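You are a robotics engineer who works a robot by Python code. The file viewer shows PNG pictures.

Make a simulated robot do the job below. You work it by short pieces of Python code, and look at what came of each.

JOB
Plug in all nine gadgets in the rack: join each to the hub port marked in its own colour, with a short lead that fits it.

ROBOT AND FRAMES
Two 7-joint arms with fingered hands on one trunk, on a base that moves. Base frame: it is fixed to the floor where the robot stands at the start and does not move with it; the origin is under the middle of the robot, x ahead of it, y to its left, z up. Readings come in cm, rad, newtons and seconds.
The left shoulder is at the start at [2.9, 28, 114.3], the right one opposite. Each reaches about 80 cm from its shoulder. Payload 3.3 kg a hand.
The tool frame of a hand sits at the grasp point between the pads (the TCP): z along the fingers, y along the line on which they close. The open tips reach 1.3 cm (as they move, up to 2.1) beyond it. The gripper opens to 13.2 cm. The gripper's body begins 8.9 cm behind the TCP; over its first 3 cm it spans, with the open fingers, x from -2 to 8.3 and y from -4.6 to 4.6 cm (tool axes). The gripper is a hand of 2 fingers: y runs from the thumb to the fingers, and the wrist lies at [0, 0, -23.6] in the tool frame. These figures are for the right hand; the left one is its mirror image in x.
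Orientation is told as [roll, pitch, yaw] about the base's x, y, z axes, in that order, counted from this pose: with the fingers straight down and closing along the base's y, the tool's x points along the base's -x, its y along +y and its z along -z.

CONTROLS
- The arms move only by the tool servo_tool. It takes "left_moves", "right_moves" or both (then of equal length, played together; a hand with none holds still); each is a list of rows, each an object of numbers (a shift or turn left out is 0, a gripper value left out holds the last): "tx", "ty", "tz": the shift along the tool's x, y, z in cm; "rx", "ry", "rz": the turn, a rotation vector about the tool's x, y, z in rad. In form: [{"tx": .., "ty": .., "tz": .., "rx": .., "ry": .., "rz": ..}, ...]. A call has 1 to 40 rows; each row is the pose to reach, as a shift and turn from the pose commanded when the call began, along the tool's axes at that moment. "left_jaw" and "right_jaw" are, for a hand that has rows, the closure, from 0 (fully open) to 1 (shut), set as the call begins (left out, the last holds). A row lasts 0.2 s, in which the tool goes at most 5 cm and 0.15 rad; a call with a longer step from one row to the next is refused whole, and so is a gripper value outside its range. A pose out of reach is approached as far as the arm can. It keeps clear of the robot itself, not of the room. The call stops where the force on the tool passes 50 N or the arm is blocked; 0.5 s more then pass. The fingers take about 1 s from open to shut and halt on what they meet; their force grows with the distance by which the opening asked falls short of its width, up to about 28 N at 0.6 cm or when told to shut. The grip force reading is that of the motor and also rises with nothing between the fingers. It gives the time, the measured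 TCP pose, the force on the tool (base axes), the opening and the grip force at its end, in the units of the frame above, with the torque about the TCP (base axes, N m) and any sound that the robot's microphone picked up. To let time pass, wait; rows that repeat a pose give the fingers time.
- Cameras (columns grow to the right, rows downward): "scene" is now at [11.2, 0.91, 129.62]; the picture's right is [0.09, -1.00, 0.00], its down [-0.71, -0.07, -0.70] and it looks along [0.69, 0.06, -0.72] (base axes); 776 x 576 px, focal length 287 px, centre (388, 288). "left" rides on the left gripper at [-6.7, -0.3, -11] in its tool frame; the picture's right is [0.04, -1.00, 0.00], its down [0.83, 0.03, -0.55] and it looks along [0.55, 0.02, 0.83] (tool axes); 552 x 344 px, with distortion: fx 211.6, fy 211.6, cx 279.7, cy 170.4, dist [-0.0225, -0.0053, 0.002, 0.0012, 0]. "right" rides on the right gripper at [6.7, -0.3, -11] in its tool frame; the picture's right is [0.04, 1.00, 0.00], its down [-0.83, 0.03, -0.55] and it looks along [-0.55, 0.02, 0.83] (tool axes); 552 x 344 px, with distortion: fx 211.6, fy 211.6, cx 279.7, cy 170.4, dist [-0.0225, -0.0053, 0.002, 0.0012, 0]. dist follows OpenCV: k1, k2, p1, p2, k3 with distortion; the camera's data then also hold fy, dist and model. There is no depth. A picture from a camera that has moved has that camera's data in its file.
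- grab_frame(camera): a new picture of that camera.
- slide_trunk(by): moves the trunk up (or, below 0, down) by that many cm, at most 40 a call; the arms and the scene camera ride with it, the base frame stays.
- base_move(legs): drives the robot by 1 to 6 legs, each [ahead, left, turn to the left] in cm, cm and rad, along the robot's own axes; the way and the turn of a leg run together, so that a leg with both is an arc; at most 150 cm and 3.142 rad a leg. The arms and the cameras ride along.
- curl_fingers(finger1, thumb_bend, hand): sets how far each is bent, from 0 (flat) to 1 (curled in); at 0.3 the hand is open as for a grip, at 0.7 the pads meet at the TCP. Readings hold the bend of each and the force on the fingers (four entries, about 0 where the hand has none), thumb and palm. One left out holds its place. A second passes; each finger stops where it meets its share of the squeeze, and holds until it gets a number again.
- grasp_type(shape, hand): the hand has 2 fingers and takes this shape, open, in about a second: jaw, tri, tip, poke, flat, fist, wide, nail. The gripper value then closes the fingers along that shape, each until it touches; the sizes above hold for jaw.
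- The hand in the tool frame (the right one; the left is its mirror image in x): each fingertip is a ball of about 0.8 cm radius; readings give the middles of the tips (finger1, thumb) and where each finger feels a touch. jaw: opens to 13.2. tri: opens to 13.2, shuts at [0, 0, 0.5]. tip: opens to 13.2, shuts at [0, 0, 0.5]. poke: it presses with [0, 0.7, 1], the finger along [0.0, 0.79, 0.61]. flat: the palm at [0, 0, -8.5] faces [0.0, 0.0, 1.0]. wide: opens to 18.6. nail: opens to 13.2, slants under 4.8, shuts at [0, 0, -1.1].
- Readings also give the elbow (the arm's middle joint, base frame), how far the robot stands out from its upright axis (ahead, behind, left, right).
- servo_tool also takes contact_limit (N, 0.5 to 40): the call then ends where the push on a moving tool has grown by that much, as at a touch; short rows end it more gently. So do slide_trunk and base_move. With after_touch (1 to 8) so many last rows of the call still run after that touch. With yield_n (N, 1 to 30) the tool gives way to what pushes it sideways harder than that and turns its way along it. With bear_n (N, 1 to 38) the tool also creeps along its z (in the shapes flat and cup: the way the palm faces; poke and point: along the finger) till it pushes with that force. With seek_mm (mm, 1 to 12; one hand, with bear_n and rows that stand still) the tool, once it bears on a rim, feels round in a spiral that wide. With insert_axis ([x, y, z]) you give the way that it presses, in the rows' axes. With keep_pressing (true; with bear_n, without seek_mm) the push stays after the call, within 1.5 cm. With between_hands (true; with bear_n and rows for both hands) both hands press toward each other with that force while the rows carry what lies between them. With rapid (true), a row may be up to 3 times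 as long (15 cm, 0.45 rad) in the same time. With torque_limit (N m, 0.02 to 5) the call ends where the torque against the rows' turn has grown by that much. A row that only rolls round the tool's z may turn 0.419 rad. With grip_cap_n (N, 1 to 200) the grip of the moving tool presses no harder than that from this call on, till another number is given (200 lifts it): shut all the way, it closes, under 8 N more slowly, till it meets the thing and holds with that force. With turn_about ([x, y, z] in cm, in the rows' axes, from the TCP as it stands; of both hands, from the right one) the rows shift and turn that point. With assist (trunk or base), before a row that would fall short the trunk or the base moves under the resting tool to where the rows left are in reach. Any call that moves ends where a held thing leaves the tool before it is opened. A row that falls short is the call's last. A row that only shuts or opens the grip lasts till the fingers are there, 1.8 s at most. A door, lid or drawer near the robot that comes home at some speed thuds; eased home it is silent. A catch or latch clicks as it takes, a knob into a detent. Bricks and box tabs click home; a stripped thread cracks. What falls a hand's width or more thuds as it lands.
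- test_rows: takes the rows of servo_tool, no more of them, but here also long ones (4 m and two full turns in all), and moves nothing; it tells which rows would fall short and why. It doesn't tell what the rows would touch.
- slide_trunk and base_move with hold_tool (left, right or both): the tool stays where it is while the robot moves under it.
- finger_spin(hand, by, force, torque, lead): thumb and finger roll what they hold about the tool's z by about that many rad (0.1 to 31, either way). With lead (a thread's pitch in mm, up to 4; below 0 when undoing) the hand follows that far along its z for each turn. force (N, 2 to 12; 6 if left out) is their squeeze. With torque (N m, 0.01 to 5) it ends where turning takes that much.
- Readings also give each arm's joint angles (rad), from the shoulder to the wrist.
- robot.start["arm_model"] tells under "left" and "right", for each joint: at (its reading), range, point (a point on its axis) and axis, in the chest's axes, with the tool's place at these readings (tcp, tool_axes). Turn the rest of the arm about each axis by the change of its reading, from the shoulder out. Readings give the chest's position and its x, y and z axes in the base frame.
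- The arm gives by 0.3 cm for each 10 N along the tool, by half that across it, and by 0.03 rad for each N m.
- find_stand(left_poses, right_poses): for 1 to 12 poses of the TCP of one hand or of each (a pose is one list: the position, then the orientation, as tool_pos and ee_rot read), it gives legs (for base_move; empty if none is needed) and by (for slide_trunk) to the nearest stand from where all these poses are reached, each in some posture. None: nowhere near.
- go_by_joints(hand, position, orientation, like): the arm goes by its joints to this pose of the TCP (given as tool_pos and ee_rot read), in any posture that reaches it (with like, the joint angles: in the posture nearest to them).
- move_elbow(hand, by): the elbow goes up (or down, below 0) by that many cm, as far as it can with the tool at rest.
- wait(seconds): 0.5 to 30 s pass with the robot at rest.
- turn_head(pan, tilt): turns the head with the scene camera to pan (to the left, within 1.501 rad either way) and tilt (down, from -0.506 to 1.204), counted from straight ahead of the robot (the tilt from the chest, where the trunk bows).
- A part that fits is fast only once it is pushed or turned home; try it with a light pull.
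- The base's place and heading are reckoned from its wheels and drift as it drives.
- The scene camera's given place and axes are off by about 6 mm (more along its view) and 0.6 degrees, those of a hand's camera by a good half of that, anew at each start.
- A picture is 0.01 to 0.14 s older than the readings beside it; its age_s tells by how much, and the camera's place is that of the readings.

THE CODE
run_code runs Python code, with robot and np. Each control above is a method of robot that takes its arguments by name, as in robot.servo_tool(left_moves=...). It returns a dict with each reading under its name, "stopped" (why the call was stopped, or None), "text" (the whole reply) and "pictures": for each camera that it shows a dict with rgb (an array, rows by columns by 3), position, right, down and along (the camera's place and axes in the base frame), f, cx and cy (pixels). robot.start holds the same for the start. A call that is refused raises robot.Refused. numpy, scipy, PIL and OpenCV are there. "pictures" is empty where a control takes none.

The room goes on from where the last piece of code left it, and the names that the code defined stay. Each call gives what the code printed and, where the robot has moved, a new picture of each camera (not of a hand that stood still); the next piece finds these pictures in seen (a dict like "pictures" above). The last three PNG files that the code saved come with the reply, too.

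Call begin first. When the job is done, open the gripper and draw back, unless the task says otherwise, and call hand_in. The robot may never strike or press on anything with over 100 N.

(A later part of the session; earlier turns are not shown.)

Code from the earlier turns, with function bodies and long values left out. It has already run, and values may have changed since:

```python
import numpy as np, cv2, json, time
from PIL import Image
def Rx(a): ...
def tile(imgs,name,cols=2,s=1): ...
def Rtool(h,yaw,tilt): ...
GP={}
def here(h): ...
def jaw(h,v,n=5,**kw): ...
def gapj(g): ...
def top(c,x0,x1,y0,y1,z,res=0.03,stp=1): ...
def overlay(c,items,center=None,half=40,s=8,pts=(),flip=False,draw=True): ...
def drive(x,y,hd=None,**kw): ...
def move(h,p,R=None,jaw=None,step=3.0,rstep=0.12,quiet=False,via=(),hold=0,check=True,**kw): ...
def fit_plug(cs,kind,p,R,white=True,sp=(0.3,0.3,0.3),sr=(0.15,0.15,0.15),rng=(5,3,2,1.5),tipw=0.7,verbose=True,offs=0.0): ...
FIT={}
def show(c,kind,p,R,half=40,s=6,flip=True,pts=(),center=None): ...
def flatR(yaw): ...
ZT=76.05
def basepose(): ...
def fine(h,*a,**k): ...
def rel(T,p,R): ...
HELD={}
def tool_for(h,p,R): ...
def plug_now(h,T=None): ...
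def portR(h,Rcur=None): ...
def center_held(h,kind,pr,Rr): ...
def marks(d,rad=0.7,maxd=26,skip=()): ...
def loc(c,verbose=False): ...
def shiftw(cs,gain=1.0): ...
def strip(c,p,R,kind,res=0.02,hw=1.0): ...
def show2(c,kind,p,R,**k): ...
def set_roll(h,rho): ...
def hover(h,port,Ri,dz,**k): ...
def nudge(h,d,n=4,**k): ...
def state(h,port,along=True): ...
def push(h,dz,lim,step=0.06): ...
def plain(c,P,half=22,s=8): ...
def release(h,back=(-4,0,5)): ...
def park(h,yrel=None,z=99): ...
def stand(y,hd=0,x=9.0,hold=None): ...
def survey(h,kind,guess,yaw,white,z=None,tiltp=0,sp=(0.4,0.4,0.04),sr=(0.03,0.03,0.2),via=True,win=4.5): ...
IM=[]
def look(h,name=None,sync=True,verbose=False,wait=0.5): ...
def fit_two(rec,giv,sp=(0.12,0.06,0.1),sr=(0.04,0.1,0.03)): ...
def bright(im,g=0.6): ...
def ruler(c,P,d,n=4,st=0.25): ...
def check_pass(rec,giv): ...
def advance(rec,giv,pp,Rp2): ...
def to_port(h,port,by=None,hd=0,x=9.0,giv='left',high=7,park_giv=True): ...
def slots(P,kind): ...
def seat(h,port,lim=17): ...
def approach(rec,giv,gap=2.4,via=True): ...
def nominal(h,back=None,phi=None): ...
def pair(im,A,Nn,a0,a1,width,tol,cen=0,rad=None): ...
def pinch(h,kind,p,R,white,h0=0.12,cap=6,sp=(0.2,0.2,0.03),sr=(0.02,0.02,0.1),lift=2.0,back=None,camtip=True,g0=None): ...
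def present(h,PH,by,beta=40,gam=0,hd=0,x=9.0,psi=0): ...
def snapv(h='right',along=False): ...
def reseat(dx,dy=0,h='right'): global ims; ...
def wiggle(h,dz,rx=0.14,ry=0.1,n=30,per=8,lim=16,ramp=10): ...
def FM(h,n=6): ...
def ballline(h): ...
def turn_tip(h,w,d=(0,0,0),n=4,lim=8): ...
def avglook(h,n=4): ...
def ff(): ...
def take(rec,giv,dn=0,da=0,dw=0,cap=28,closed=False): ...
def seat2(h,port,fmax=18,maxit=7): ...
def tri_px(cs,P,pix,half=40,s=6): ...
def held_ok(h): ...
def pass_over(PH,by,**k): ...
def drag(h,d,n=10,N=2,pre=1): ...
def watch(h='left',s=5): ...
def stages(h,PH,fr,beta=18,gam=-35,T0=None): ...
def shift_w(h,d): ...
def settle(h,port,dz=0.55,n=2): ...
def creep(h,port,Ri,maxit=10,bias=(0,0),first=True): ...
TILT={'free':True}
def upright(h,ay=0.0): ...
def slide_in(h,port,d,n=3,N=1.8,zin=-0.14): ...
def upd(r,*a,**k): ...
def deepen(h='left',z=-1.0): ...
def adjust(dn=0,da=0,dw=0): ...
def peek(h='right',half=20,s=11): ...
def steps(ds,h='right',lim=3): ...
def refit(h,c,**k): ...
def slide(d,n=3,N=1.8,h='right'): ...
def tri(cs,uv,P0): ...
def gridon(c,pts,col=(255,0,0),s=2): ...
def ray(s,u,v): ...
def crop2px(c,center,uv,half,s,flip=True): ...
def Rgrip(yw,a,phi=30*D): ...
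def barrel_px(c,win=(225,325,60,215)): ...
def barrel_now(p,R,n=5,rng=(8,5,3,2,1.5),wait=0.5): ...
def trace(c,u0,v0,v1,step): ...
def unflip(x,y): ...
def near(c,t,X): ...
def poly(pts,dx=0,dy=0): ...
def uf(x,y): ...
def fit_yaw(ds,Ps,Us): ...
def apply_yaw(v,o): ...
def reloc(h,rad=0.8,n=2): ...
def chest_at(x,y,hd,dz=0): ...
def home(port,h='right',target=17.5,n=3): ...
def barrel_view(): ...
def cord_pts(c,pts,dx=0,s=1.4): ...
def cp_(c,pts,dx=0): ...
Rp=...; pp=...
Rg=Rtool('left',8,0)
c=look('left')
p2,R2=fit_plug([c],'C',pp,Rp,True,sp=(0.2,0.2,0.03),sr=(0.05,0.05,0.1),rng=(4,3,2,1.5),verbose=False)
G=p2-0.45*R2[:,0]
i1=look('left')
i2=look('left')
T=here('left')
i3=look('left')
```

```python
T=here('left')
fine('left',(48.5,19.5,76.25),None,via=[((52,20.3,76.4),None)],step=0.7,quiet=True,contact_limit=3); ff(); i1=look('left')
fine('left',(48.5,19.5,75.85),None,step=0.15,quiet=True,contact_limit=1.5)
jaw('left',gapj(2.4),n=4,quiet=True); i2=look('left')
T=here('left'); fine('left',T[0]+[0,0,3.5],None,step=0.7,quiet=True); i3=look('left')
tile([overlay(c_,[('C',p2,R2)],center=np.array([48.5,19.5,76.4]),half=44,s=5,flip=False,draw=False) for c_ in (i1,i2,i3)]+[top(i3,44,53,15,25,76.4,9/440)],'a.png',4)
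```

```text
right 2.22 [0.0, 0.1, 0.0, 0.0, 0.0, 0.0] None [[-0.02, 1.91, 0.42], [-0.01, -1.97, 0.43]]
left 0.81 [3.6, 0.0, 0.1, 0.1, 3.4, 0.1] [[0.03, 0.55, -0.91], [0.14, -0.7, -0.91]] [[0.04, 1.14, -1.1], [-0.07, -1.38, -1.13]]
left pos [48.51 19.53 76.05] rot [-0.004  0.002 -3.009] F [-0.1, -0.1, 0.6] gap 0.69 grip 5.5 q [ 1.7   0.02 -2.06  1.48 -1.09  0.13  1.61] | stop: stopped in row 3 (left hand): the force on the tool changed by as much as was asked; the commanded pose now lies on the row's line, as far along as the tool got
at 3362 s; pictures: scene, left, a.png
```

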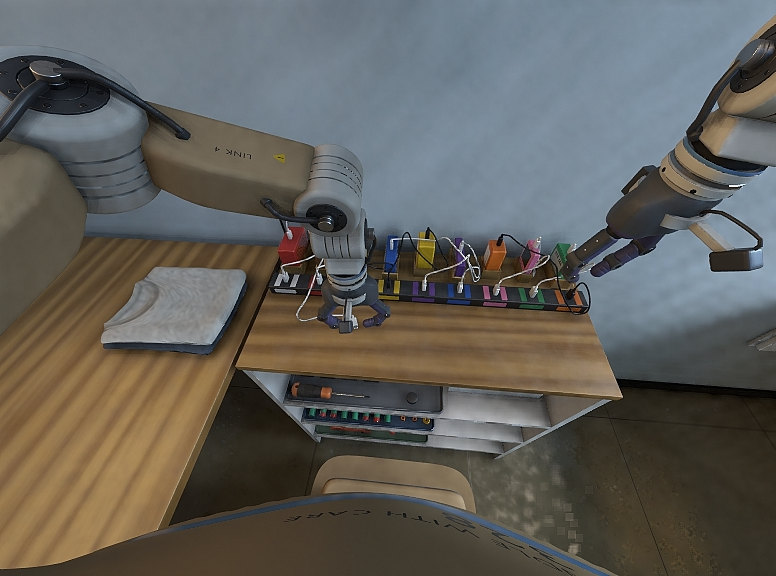

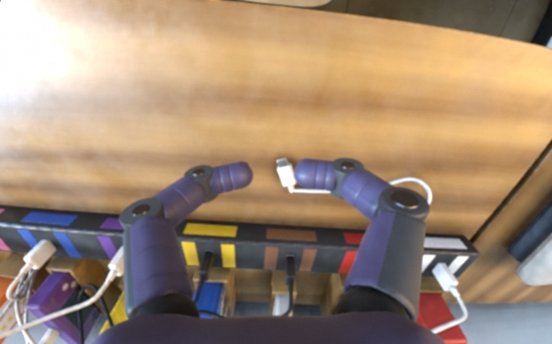

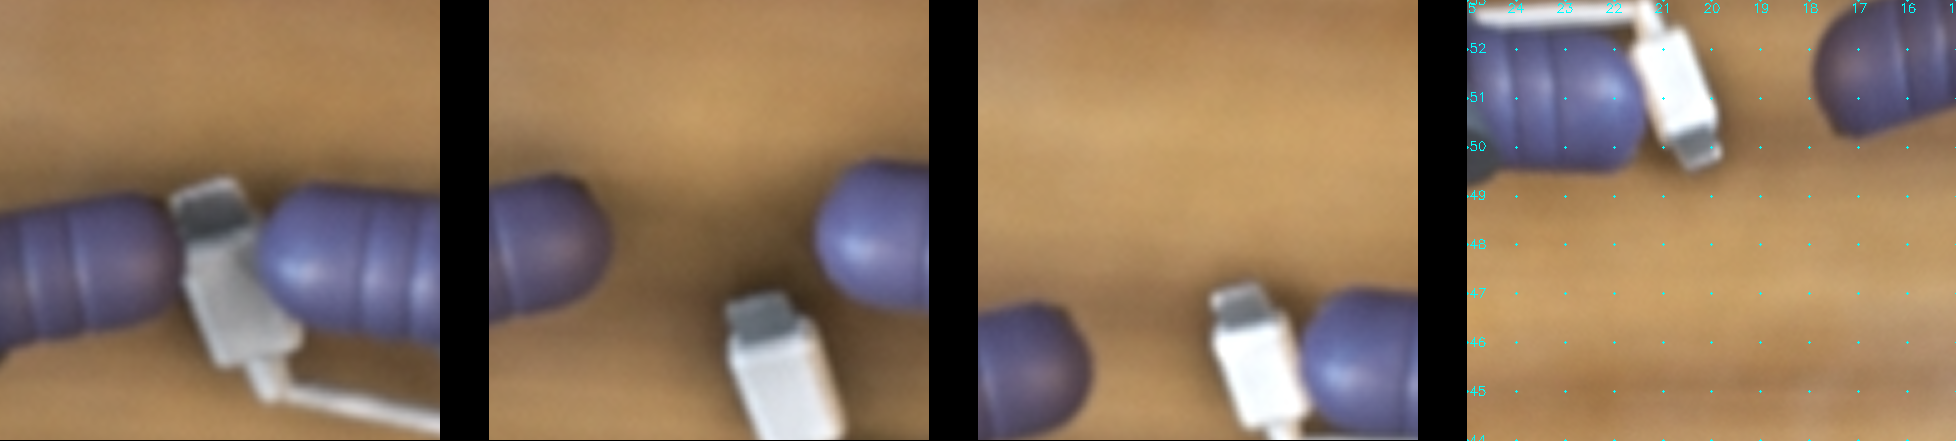

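```python
jaw('left',gapj(3.5),n=3,quiet=True)
move('left',(50.8,20.6,79.5),Rtool('left',20,0),step=1.0,quiet=True,contact_limit=3); s1=look('left')
move('left',(51.5,19.5,80.5),Rtool('left',65,0),step=1.0,quiet=True,contact_limit=3); s2=look('left')
move('left',(50.8,20.6,79.0),Rtool('left',20,0),step=1.0,quiet=True,contact_limit=3); s3=look('left')
pp,Rp=fit_plug([s3,s1,s2],'C',np.array([50.3,20.45,ZT+0.36]),flatR(200),True,sp=(0.4,0.4,0.15),sr=(0.3,0.15,0.2),rng=(6,4,2,1.5),offs=0.08)
tile([show(c_,'C',pp+o_,Rp,s=7,half=28,flip=False) for c_,o_ in zip((s3,s1,s2),FIT['offs'])]+[overlay(c_,[('C',pp,Rp)],center=pp-0.8*Rp[:,0],half=28,s=7,flip=False,draw=False) for c_ in (s3,s1,s2)],'a.png',3)
```

```text
fit C p [50.184 20.428 76.518] a [-0.933 -0.357 -0.042] n [-0.011 -0.089  0.996] d [ 0.117 -0.019  0.108 -0.079  0.041  0.017] pts [72, 70, 68] rms 0.23 offs [-0.018 -0.004  0.025  0.098 -0.105 -0.008]
at 3369 s; pictures: scene, left, a.png
```

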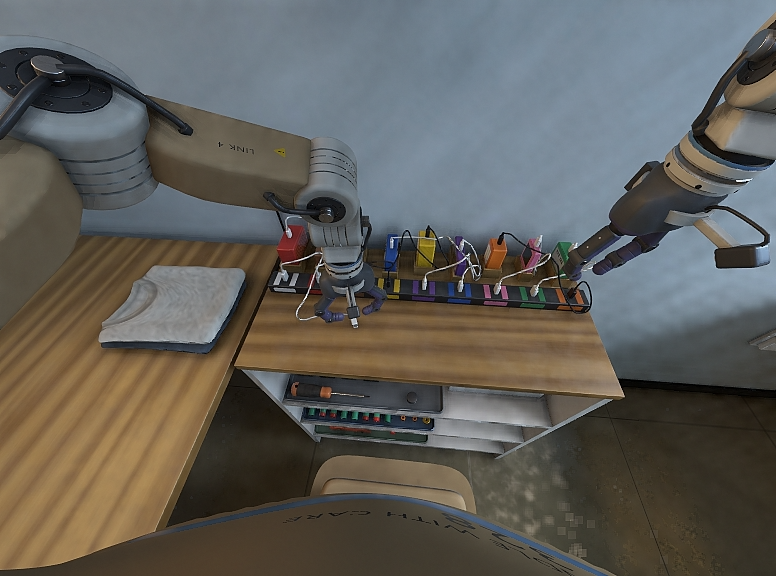

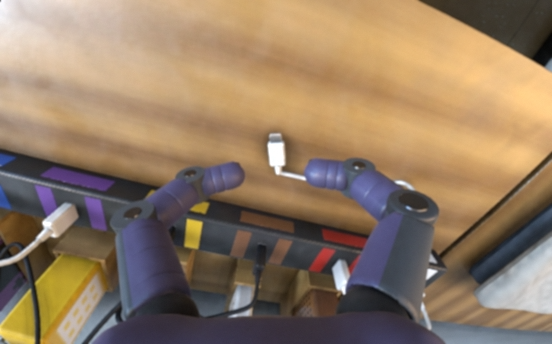

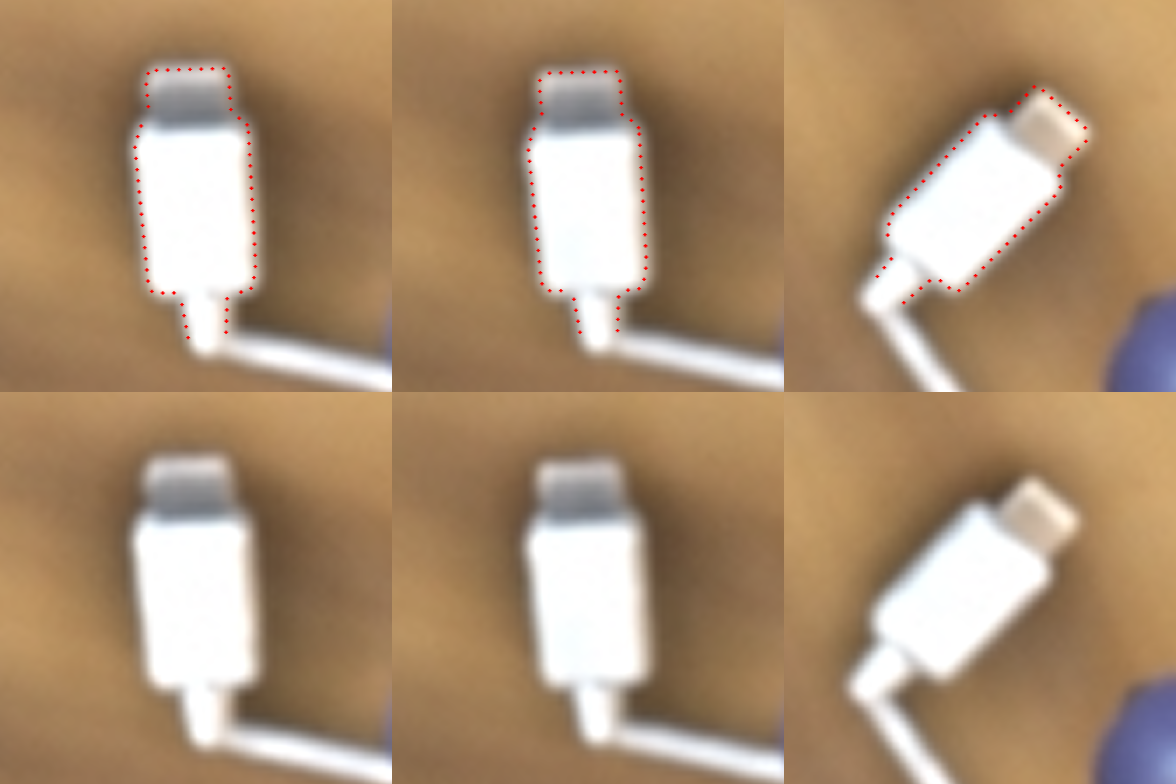

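```python
jaw('left',gapj(1.75),n=4,quiet=True)
pp,Rp=fit_plug([s3],'C',np.array([50.3,20.45,ZT+0.33]),flatR(201),True,sp=(0.4,0.4,0.03),sr=(0.03,0.03,0.2),rng=(4,2,1.5))
pinch('left','C',pp,Rp,True,h0=0.06,back=0.58,press=2.5,lift=1.5)
```

```text
fit C p [50.252 20.433 76.391] a [-0.928 -0.37  -0.031] n [-0.021 -0.029  0.999] d [ 0.051 -0.001  0.011 -0.019  0.03   0.013] pts [69] rms 0.29 offs 
before closing [-0.639 -0.038 -0.577] tcp z 75.83
pressed z 75.53 [-0.4, 1.2, 2.4]
held [-0.559 -0.013 -0.665] [-0.994  0.017  0.106] gap 0.85 [3.9, 0.0, 0.0, 0.1, 4.0, 0.1] [[0.03, 0.61, -1.0], [-0.02, -0.59, -1.11]]
at 3379 s; pictures: scene, left, a.png
```

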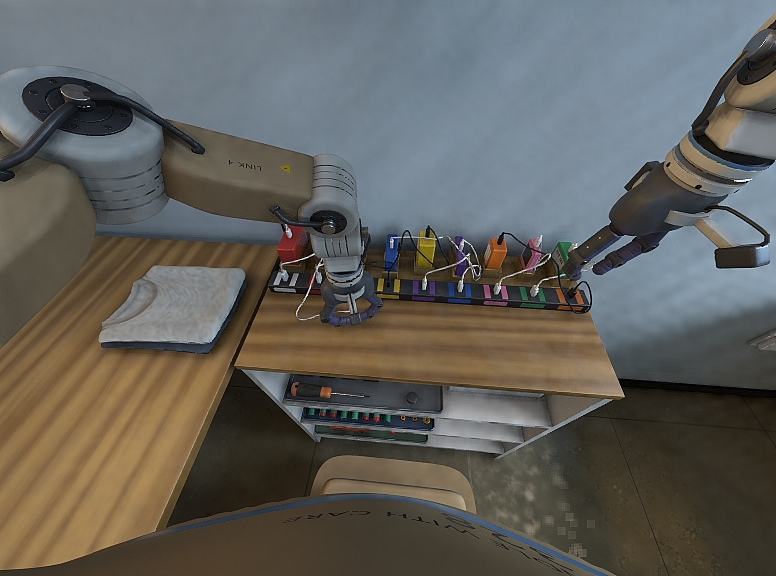

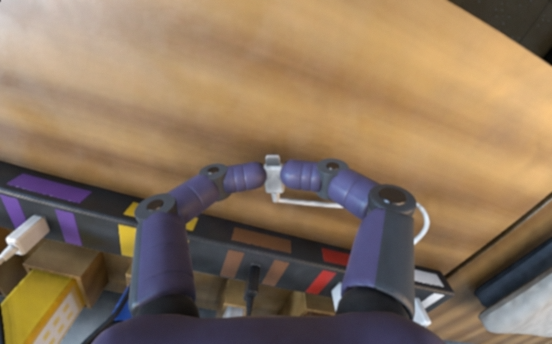

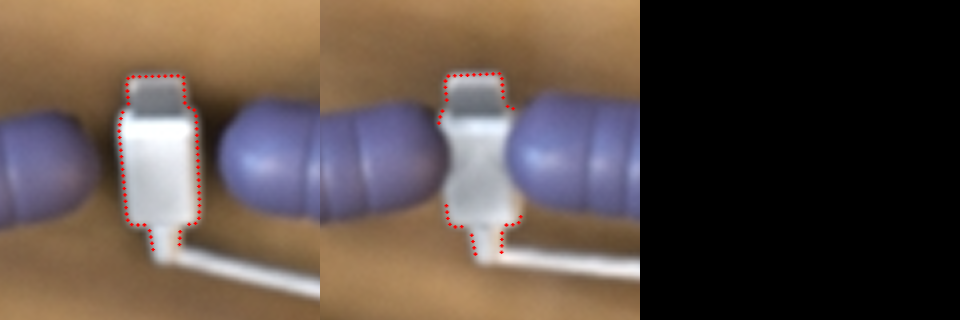

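```python
deepen('left',-0.92)
stand(15.5,hold='left')
im0=watch()
SG=stages('left',(49,18.5,90.5),(0.25,0.5,0.75,1.0)); move('left',*SG[-1],via=SG[:-1],step=1.0,rstep=0.07,quiet=True)
im=watch()
approach('right','left'); advance('right','left',*plug_now('left')); tile(IM,'a.png',2,s=1.4)
```

```text
[-0.716 -0.031 -0.92 ]
base [ 9.012 15.441 -0.003] None
in hand [-0.713 -0.03  -0.915] a [-0.998  0.014  0.067] n [-0.066  0.053 -0.996] gap 0.85 [3.7, 4.1] [[0.04, 0.51, -1.02], [0.09, -0.65, -1.03]]
in hand [-0.766 -0.038 -0.907] a [-0.998  0.004  0.063] n [-0.062  0.045 -0.997] gap 0.78 [4.4, 4.0] [[0.0, 0.72, -0.5], [0.01, -0.61, -0.59]]
ball mid in plug frame [-1.166  0.037  0.019]
at 3396 s; pictures: scene, right, left, a.png
```

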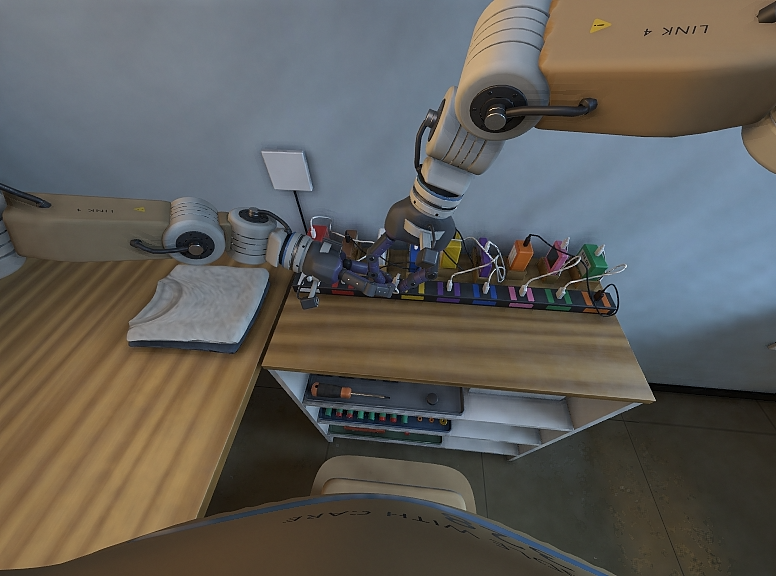

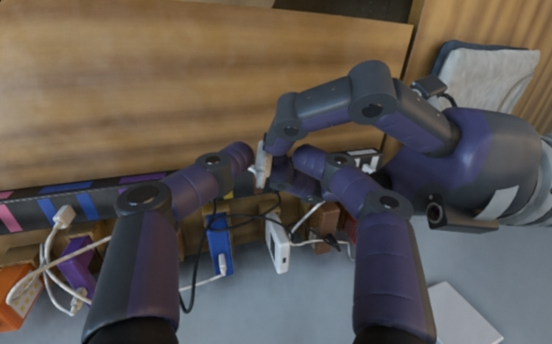

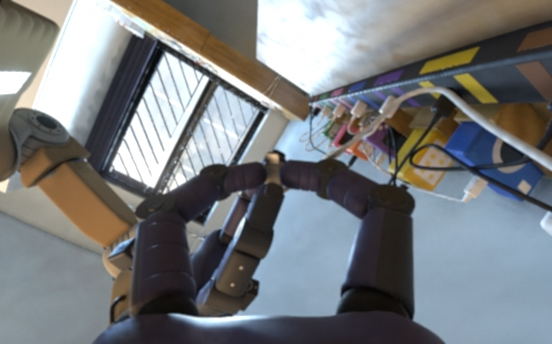

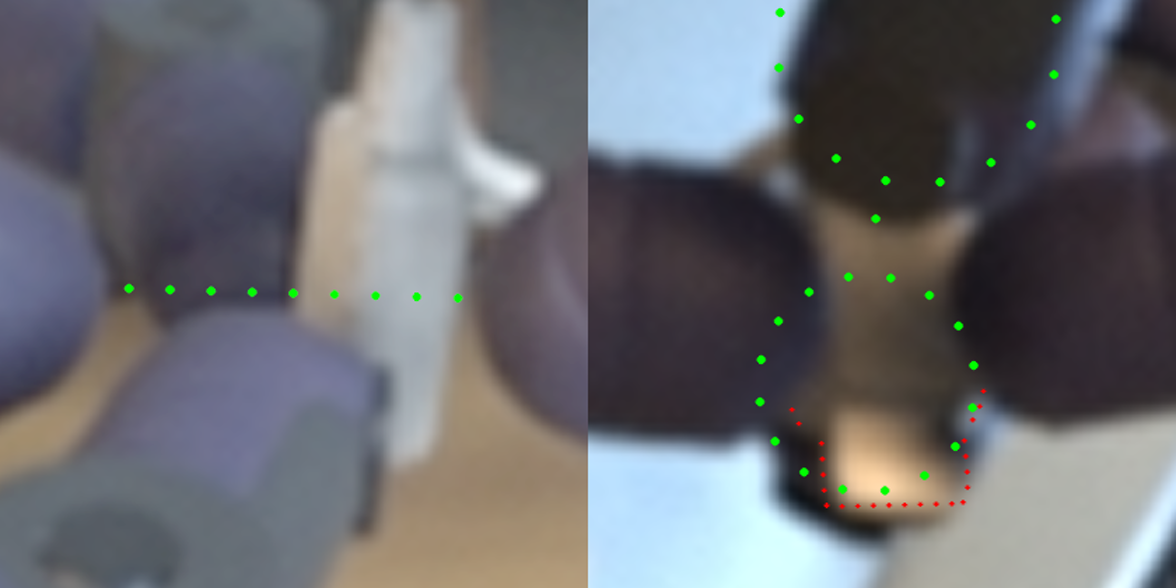

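```python
take('right','left',dn=-0.55,da=-0.48,dw=-0.05); ff()
```

```text
closed [9.4, 0.0, 0.0, 0.1, 6.3, 0.0] [[-0.19, 0.66, 0.99], [0.03, -0.31, 0.45]]
firm 0.2 [25.9, 0.0, 0.0, 0.0, 26.0, 0.0] [[-0.01, 0.61, 0.53], [0.0, -0.2, 0.41]]
lean change -0.112 shift seen [ 0.05   0.057 -0.006]
refit front 78 w0.76 relief 40 w0.58 a [-0.467  0.182 -0.865] ball [-1.488  0.    -0.077]
right 0.2 [26.0, 0.0, 0.1, 0.1, 26.0, 0.0] [[0.01, 0.56, 0.5], [-0.04, -0.21, 0.38]] [[-0.02, 0.94, 0.57], [-0.03, -0.7, 0.24]]
left 3.02 [0.0, 0.0, 0.1, 0.0, 0.0, 0.0] None [[-0.06, 2.45, -1.1], [0.01, -2.47, -1.03]]
at 3404 s; pictures: scene, right, left, a.png
```

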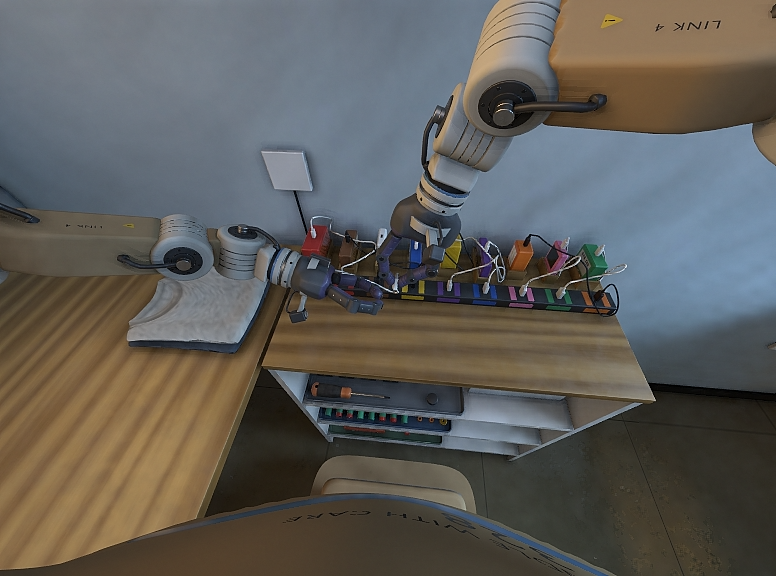

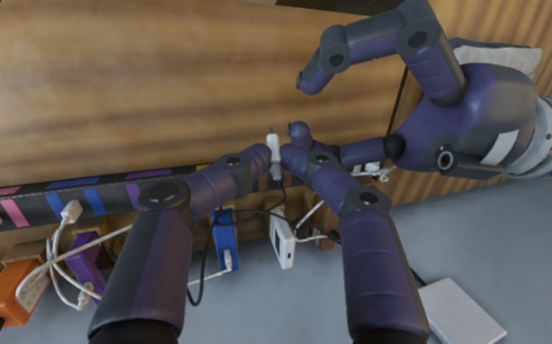

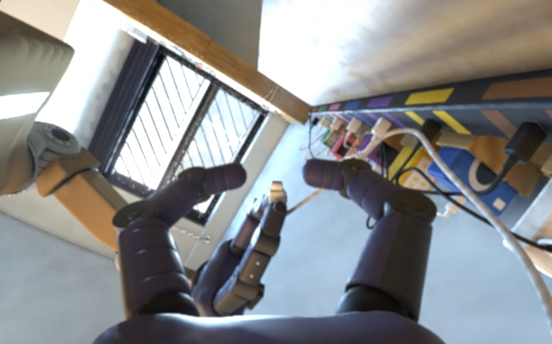

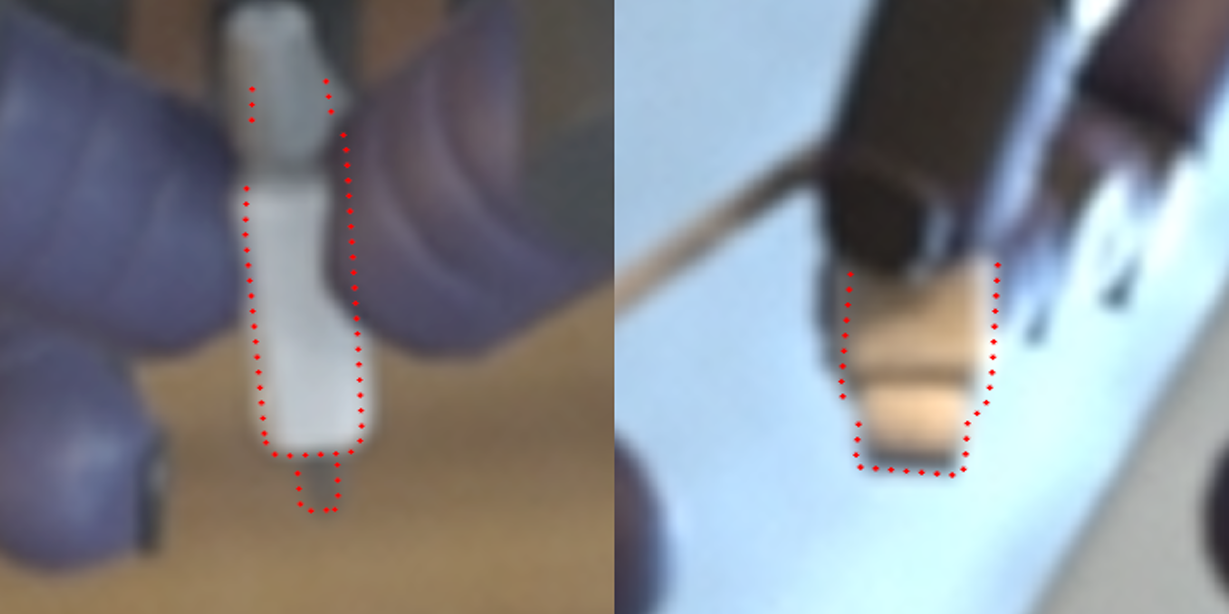

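```python
port=GP['white']
T=here('left'); move('left',T[0]+[-4,6,6],None,step=2.5,quiet=True,contact_limit=3); park('left')
drive(8.6,21.8,None,hold_tool='right'); drive(8.6,21.8,15,hold_tool='right')
Ri=portR('right'); move('right',*tool_for('right',np.array([52,20,90.5]),Ri),step=1.5,rstep=0.1,quiet=True); reloc('right'); print(basepose())
c=avglook('right',3); p3,R3=refit('right',c)
tile([bright(plain(c,p3-0.8*R3[:,0],30,10),0.7),bright(show2(c,'C',p3,R3,s=10,half=30),0.7)],'a.png',2)
```

```text
base [ 8.671 21.866 -0.005] None
base [ 8.739 21.584  0.256] None
reloc [4, 4] span 23.1491048811918 [-0.128  0.088  0.004] 0.22779106849515074
[ 8.311 21.591  0.26 ]
refit front 76 w0.80 relief 28 w0.38 a [-0.002 -0.066 -0.998] ball [-1.473  0.    -0.146]
at 3421 s; pictures: scene, right, left, a.png
```

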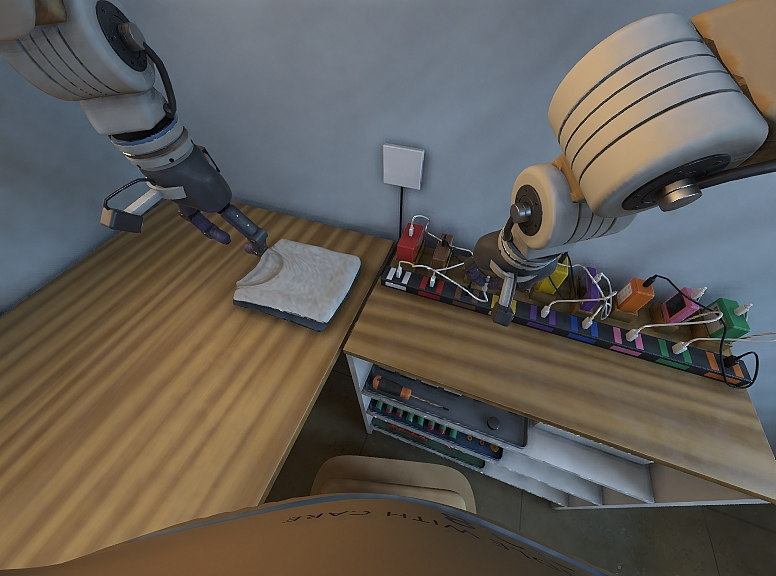

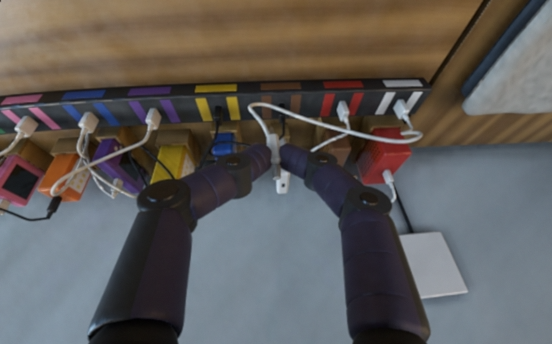

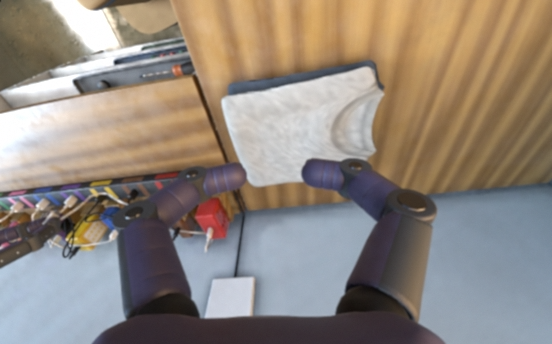

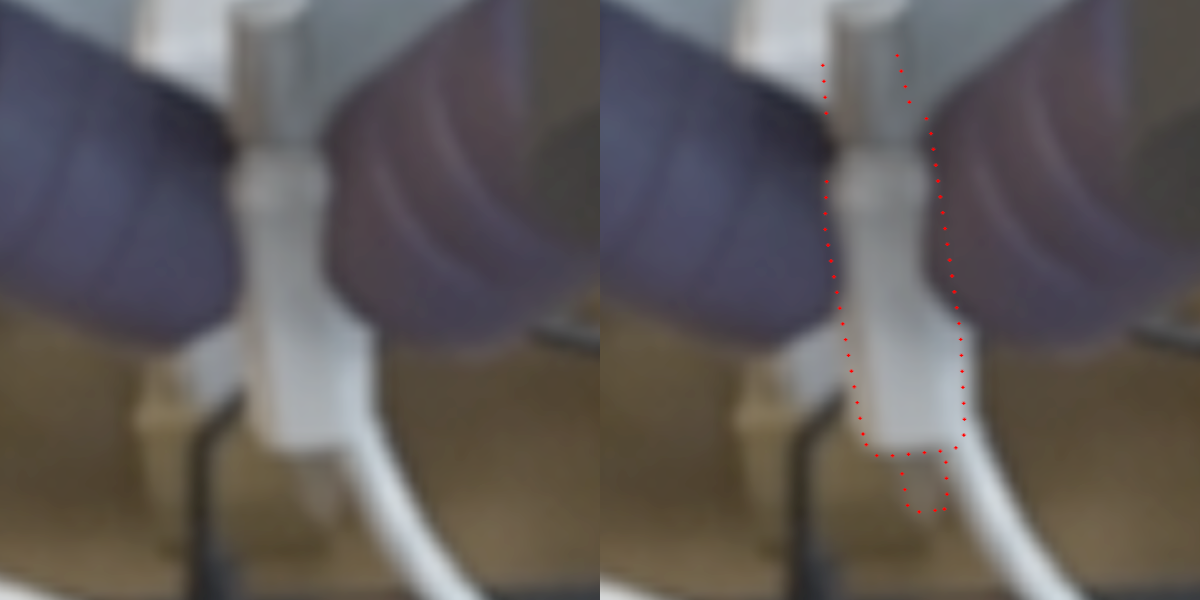

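```python
Ri=portR('right')
move('right',*tool_for('right',np.array([58,24,96]),Ri),step=1.2,rstep=0.1,quiet=True,contact_limit=3); v1=look('right')
move('right',*tool_for('right',np.array([66,23,94]),Ri),step=1.2,rstep=0.1,quiet=True,contact_limit=3); v2=look('right')
move('right',*tool_for('right',np.array([67.5,21.9,89.5]),Ri),step=1.0,rstep=0.1,quiet=True,contact_limit=3); v3=look('right'); print(v1['nm'],v2['nm'],v3['nm'])
tile([bright(c['rgb'][::-1,::-1],0.7) for c in (v1,v2,v3)],'a.png',2,s=1.4)
```

```text
0 1 1
at 3433 s; pictures: scene, right, a.png
```

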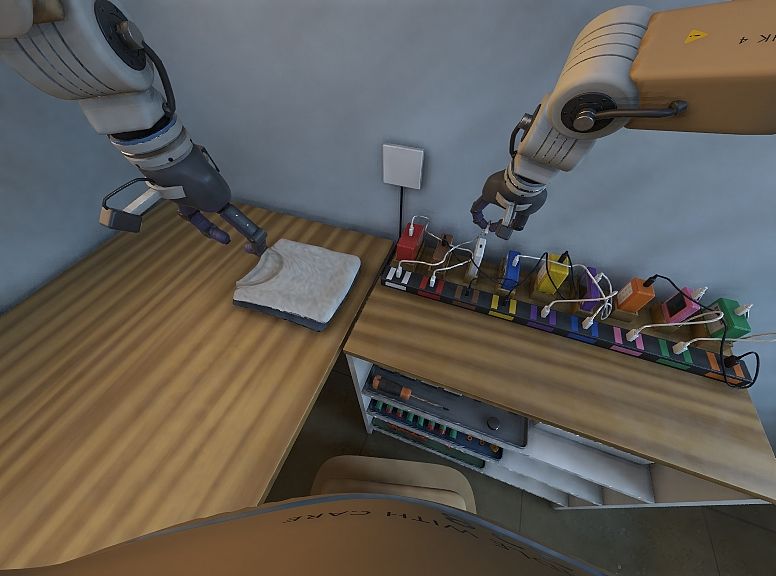

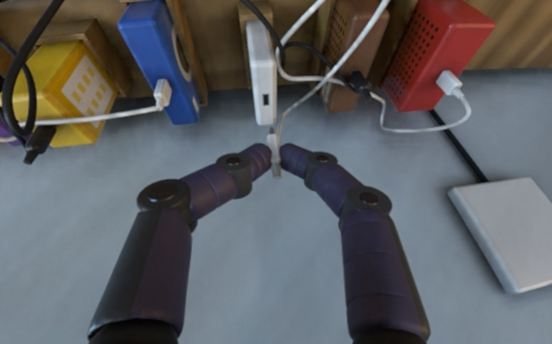

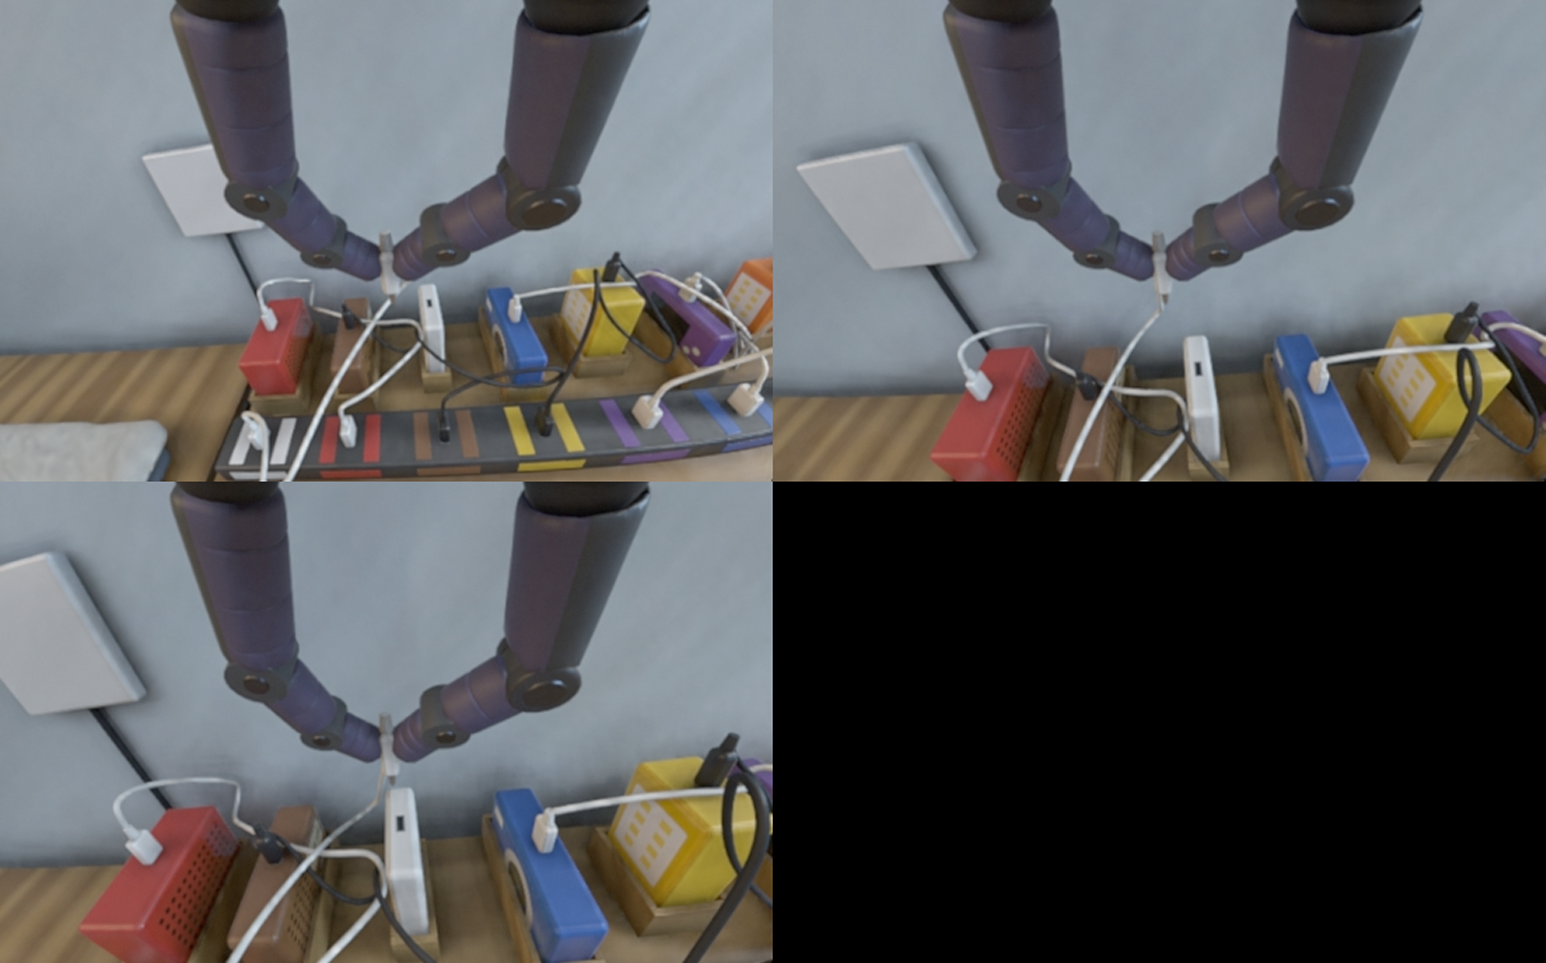

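```python
c=avglook('right',3); p3,R3=refit('right',c)
a1=bright(show2(c,'C',p3,R3,s=8,half=30),0.7); a0=bright(plain(c,p3-0.8*R3[:,0],30,8),0.7)
TILT['skip']=True
Ri=portR('right'); hover('right',port,Ri,1.3,contact_limit=3,quiet=True); look('right'); hover('right',port,Ri,0.7,contact_limit=3,quiet=True)
c=avglook('right',2); p3,R3=plug_now('right',c['T']); print(p3+0.6*R3[:,0]-port,c['nm'],c['shift'])
tile([a0,a1,bright(plain(c,port+[0,0,1.5],30,8),0.7),bright(show2(c,'C',p3,R3,s=8,half=30,center=port+[0,0,1.5],pts=slots(port,'C')),0.7)],'a.png',4)
```

```text
refit front 33 w0.60 relief 32 w0.52 a [-0.002  0.    -1.   ] ball [-1.45  0.   -0.08]
[0.091 0.01  0.614] 1 [ 0.071 -0.042  0.067]
at 3439 s; pictures: scene, right, a.png
```

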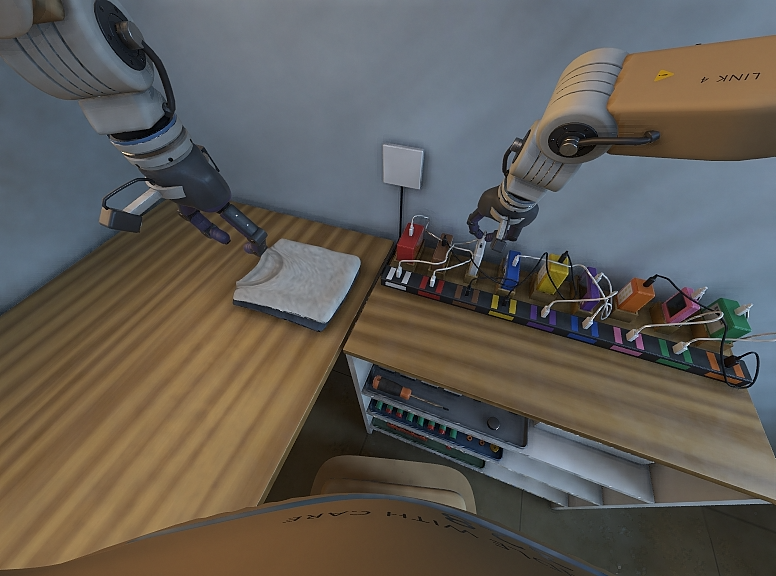

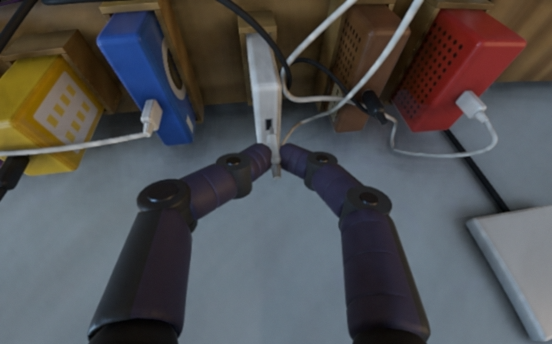

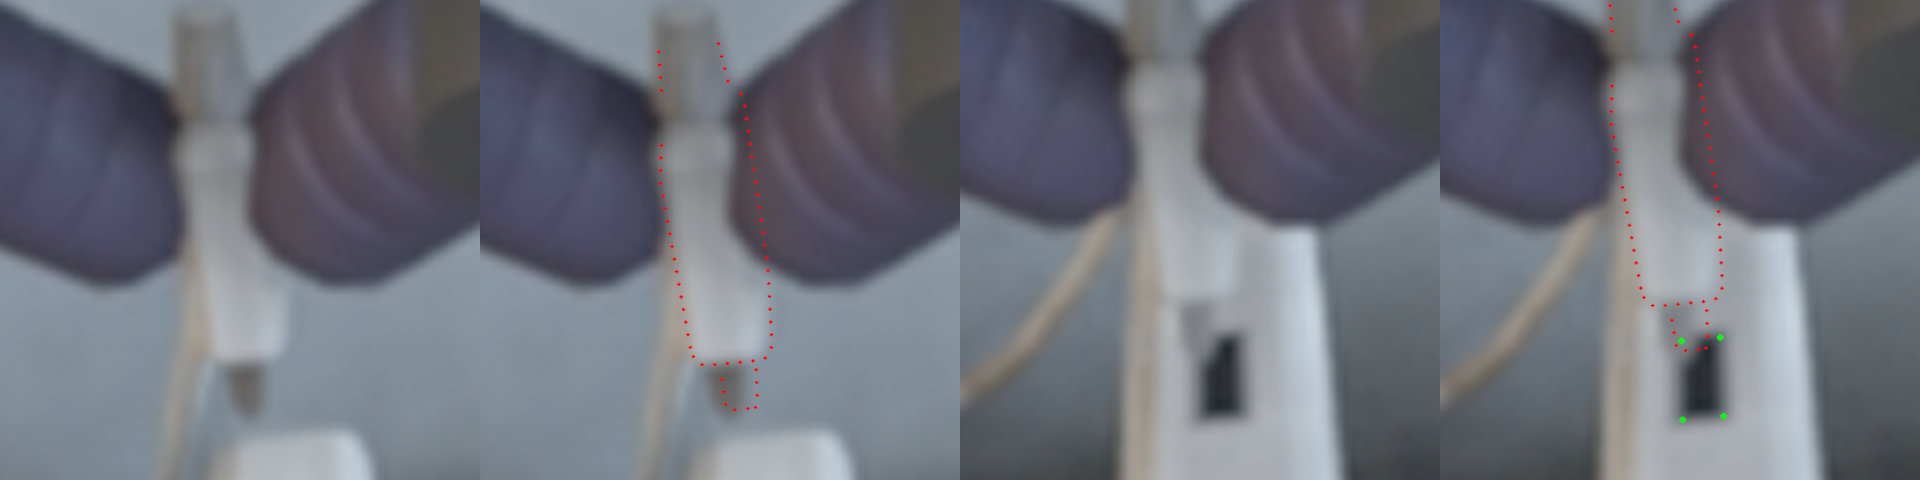

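```python
def retilt(h,ang,about=2.2):
    kind,_,_,wh=HELD[h]; T=here(h); p,R=plug_now(h,T); Q=Rx(ang); G=p-about*R[:,0]
    HELD[h]=(kind,*rel(T,G+Q@(p-G),Q@R),wh); print(plug_now(h))
retilt('right',0.04)
Ri=portR('right'); hover('right',port,Ri,0.6,contact_limit=3,quiet=True)
c=avglook('right',3); p3,R3=plug_now('right',c['T']); print(p3+0.6*R3[:,0]-port,c['nm'],c['shift'])
def contrast(im,lo=70,hi=200): return np.clip((im.astype(float)-lo)*255/(hi-lo),0,255).astype(np.uint8)
tile([contrast(bright(plain(c,port+[0,0,1.5],30,11),0.7)),bright(show2(c,'C',p3,R3,s=11,half=30,center=port+[0,0,1.5],pts=slots(port,'C')),0.7)],'a.png',2)
```

```text
(array([67.674, 21.969, 86.663]), array([[-0.004, -1.   , -0.005],
       [ 0.041, -0.005,  0.999],
       [-0.999,  0.004,  0.041]]))
[0.017 0.115 0.619] 1 [ 0.038 -0.045  0.037]
at 3441 s; pictures: scene, a.png
```

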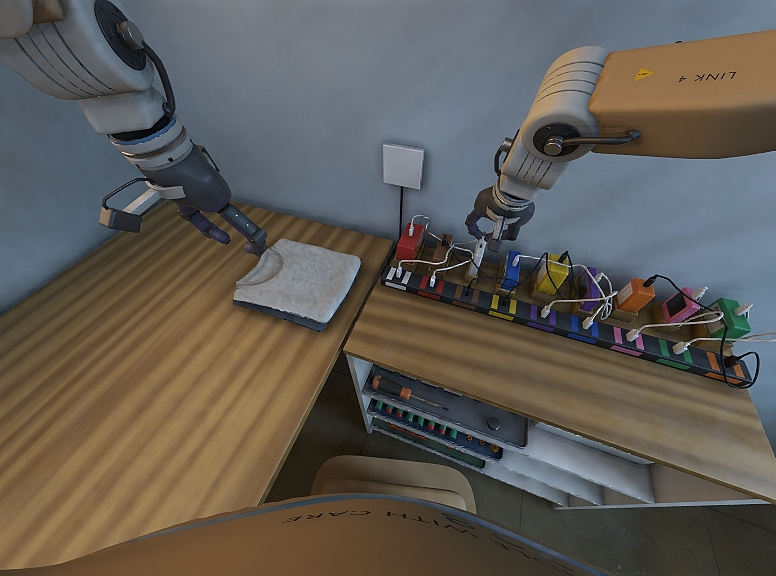

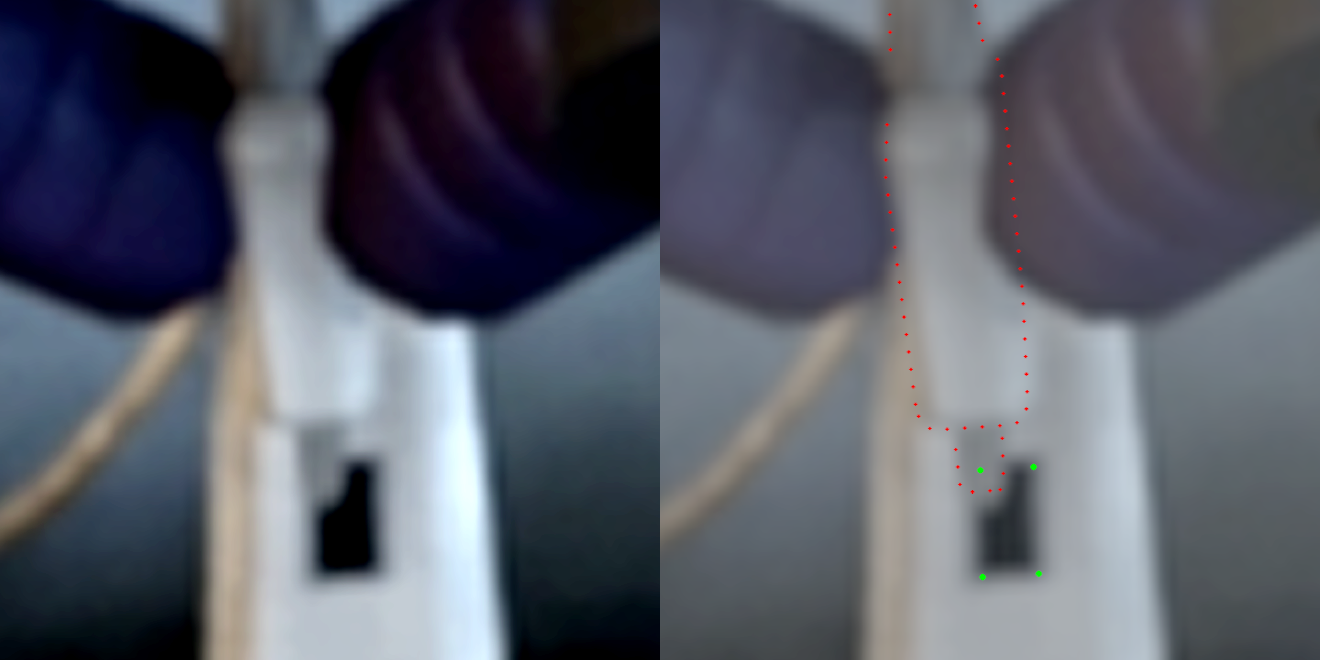

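```python
creep('right',port,Ri,bias=(0.06,0))
tile([contrast(i_,60,190) for i_ in IM],'a.png',4)
```

```text
tip-port [0.02  0.113 0.617] tilt -0.004 F [-0.43, -0.55, -0.08] nm 1
tip-port [0.098 0.052 0.409] tilt -0.005 F [-0.16, 0.09, -0.26] nm 1
tip-port [ 0.155 -0.163  0.257] tilt -0.005 F [-0.34, 0.17, 0.11] nm 1
tip-port [0.037 0.116 0.282] tilt -0.004 F [0.22, 0.27, 0.06] nm 1
tip-port [-0.17  -0.025  0.319] tilt -0.006 F [-0.09, 0.29, -0.26] nm 0
tip-port [0.039 0.011 0.306] tilt -0.005 F [0.02, 0.49, -0.04] nm 0
tip-port [0.154 0.089 0.061] tilt -0.004 F [-0.4, 0.29, 0.22] nm 0
tip-port [0.13  0.037 0.054] tilt -0.004 F [0.23, 0.28, -0.14] nm 0
tip-port [ 0.006 -0.076 -0.114] tilt -0.005 F [0.84, 0.35, 0.88] nm 0
tip-port [ 0.01  -0.027 -0.147] tilt -0.004 F [0.04, 0.11, 2.76] nm 0
at 3456 s; pictures: scene, right, a.png
```

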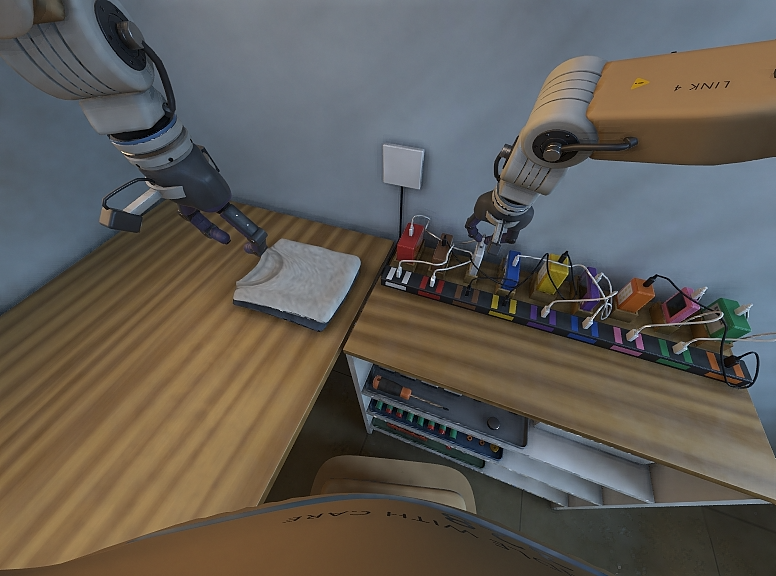

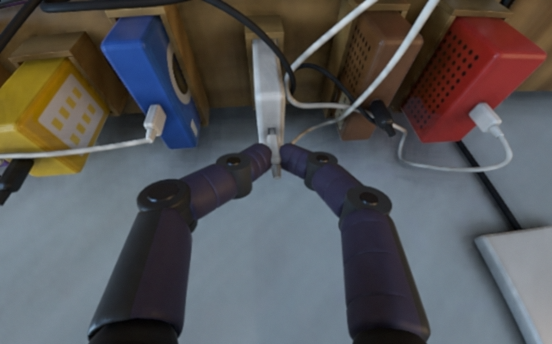

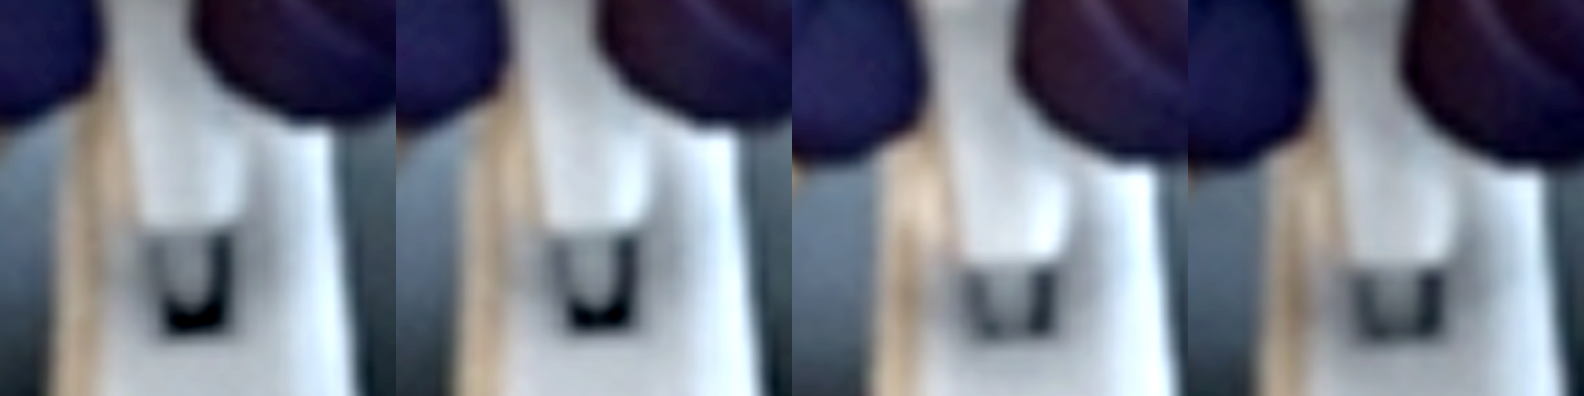

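```python
SKIP={'white'}
nudge('right',np.array([0.03,0,-0.02]),contact_limit=4)
seat2('right',port)
```

```text
step 0 F [0.68 0.5  3.03] M [ 0.01 -0.06  0.  ] sunk 0.00 
  step 1 F [ 0.523 -0.05   7.423] M [ 0.013  0.013 -0.013] sunk 0.04 
  step 2 F [ 0.423 -0.267  9.407] M [ 0.    -0.027 -0.013] sunk 0.32 
   >> heard: snap
  step 3 F [-0.8  -1.16 13.27] M [-0.03 -0.05  0.  ] sunk 0.83 SNAP
SNAP
at 3466 s; pictures: scene, right, a.png
```

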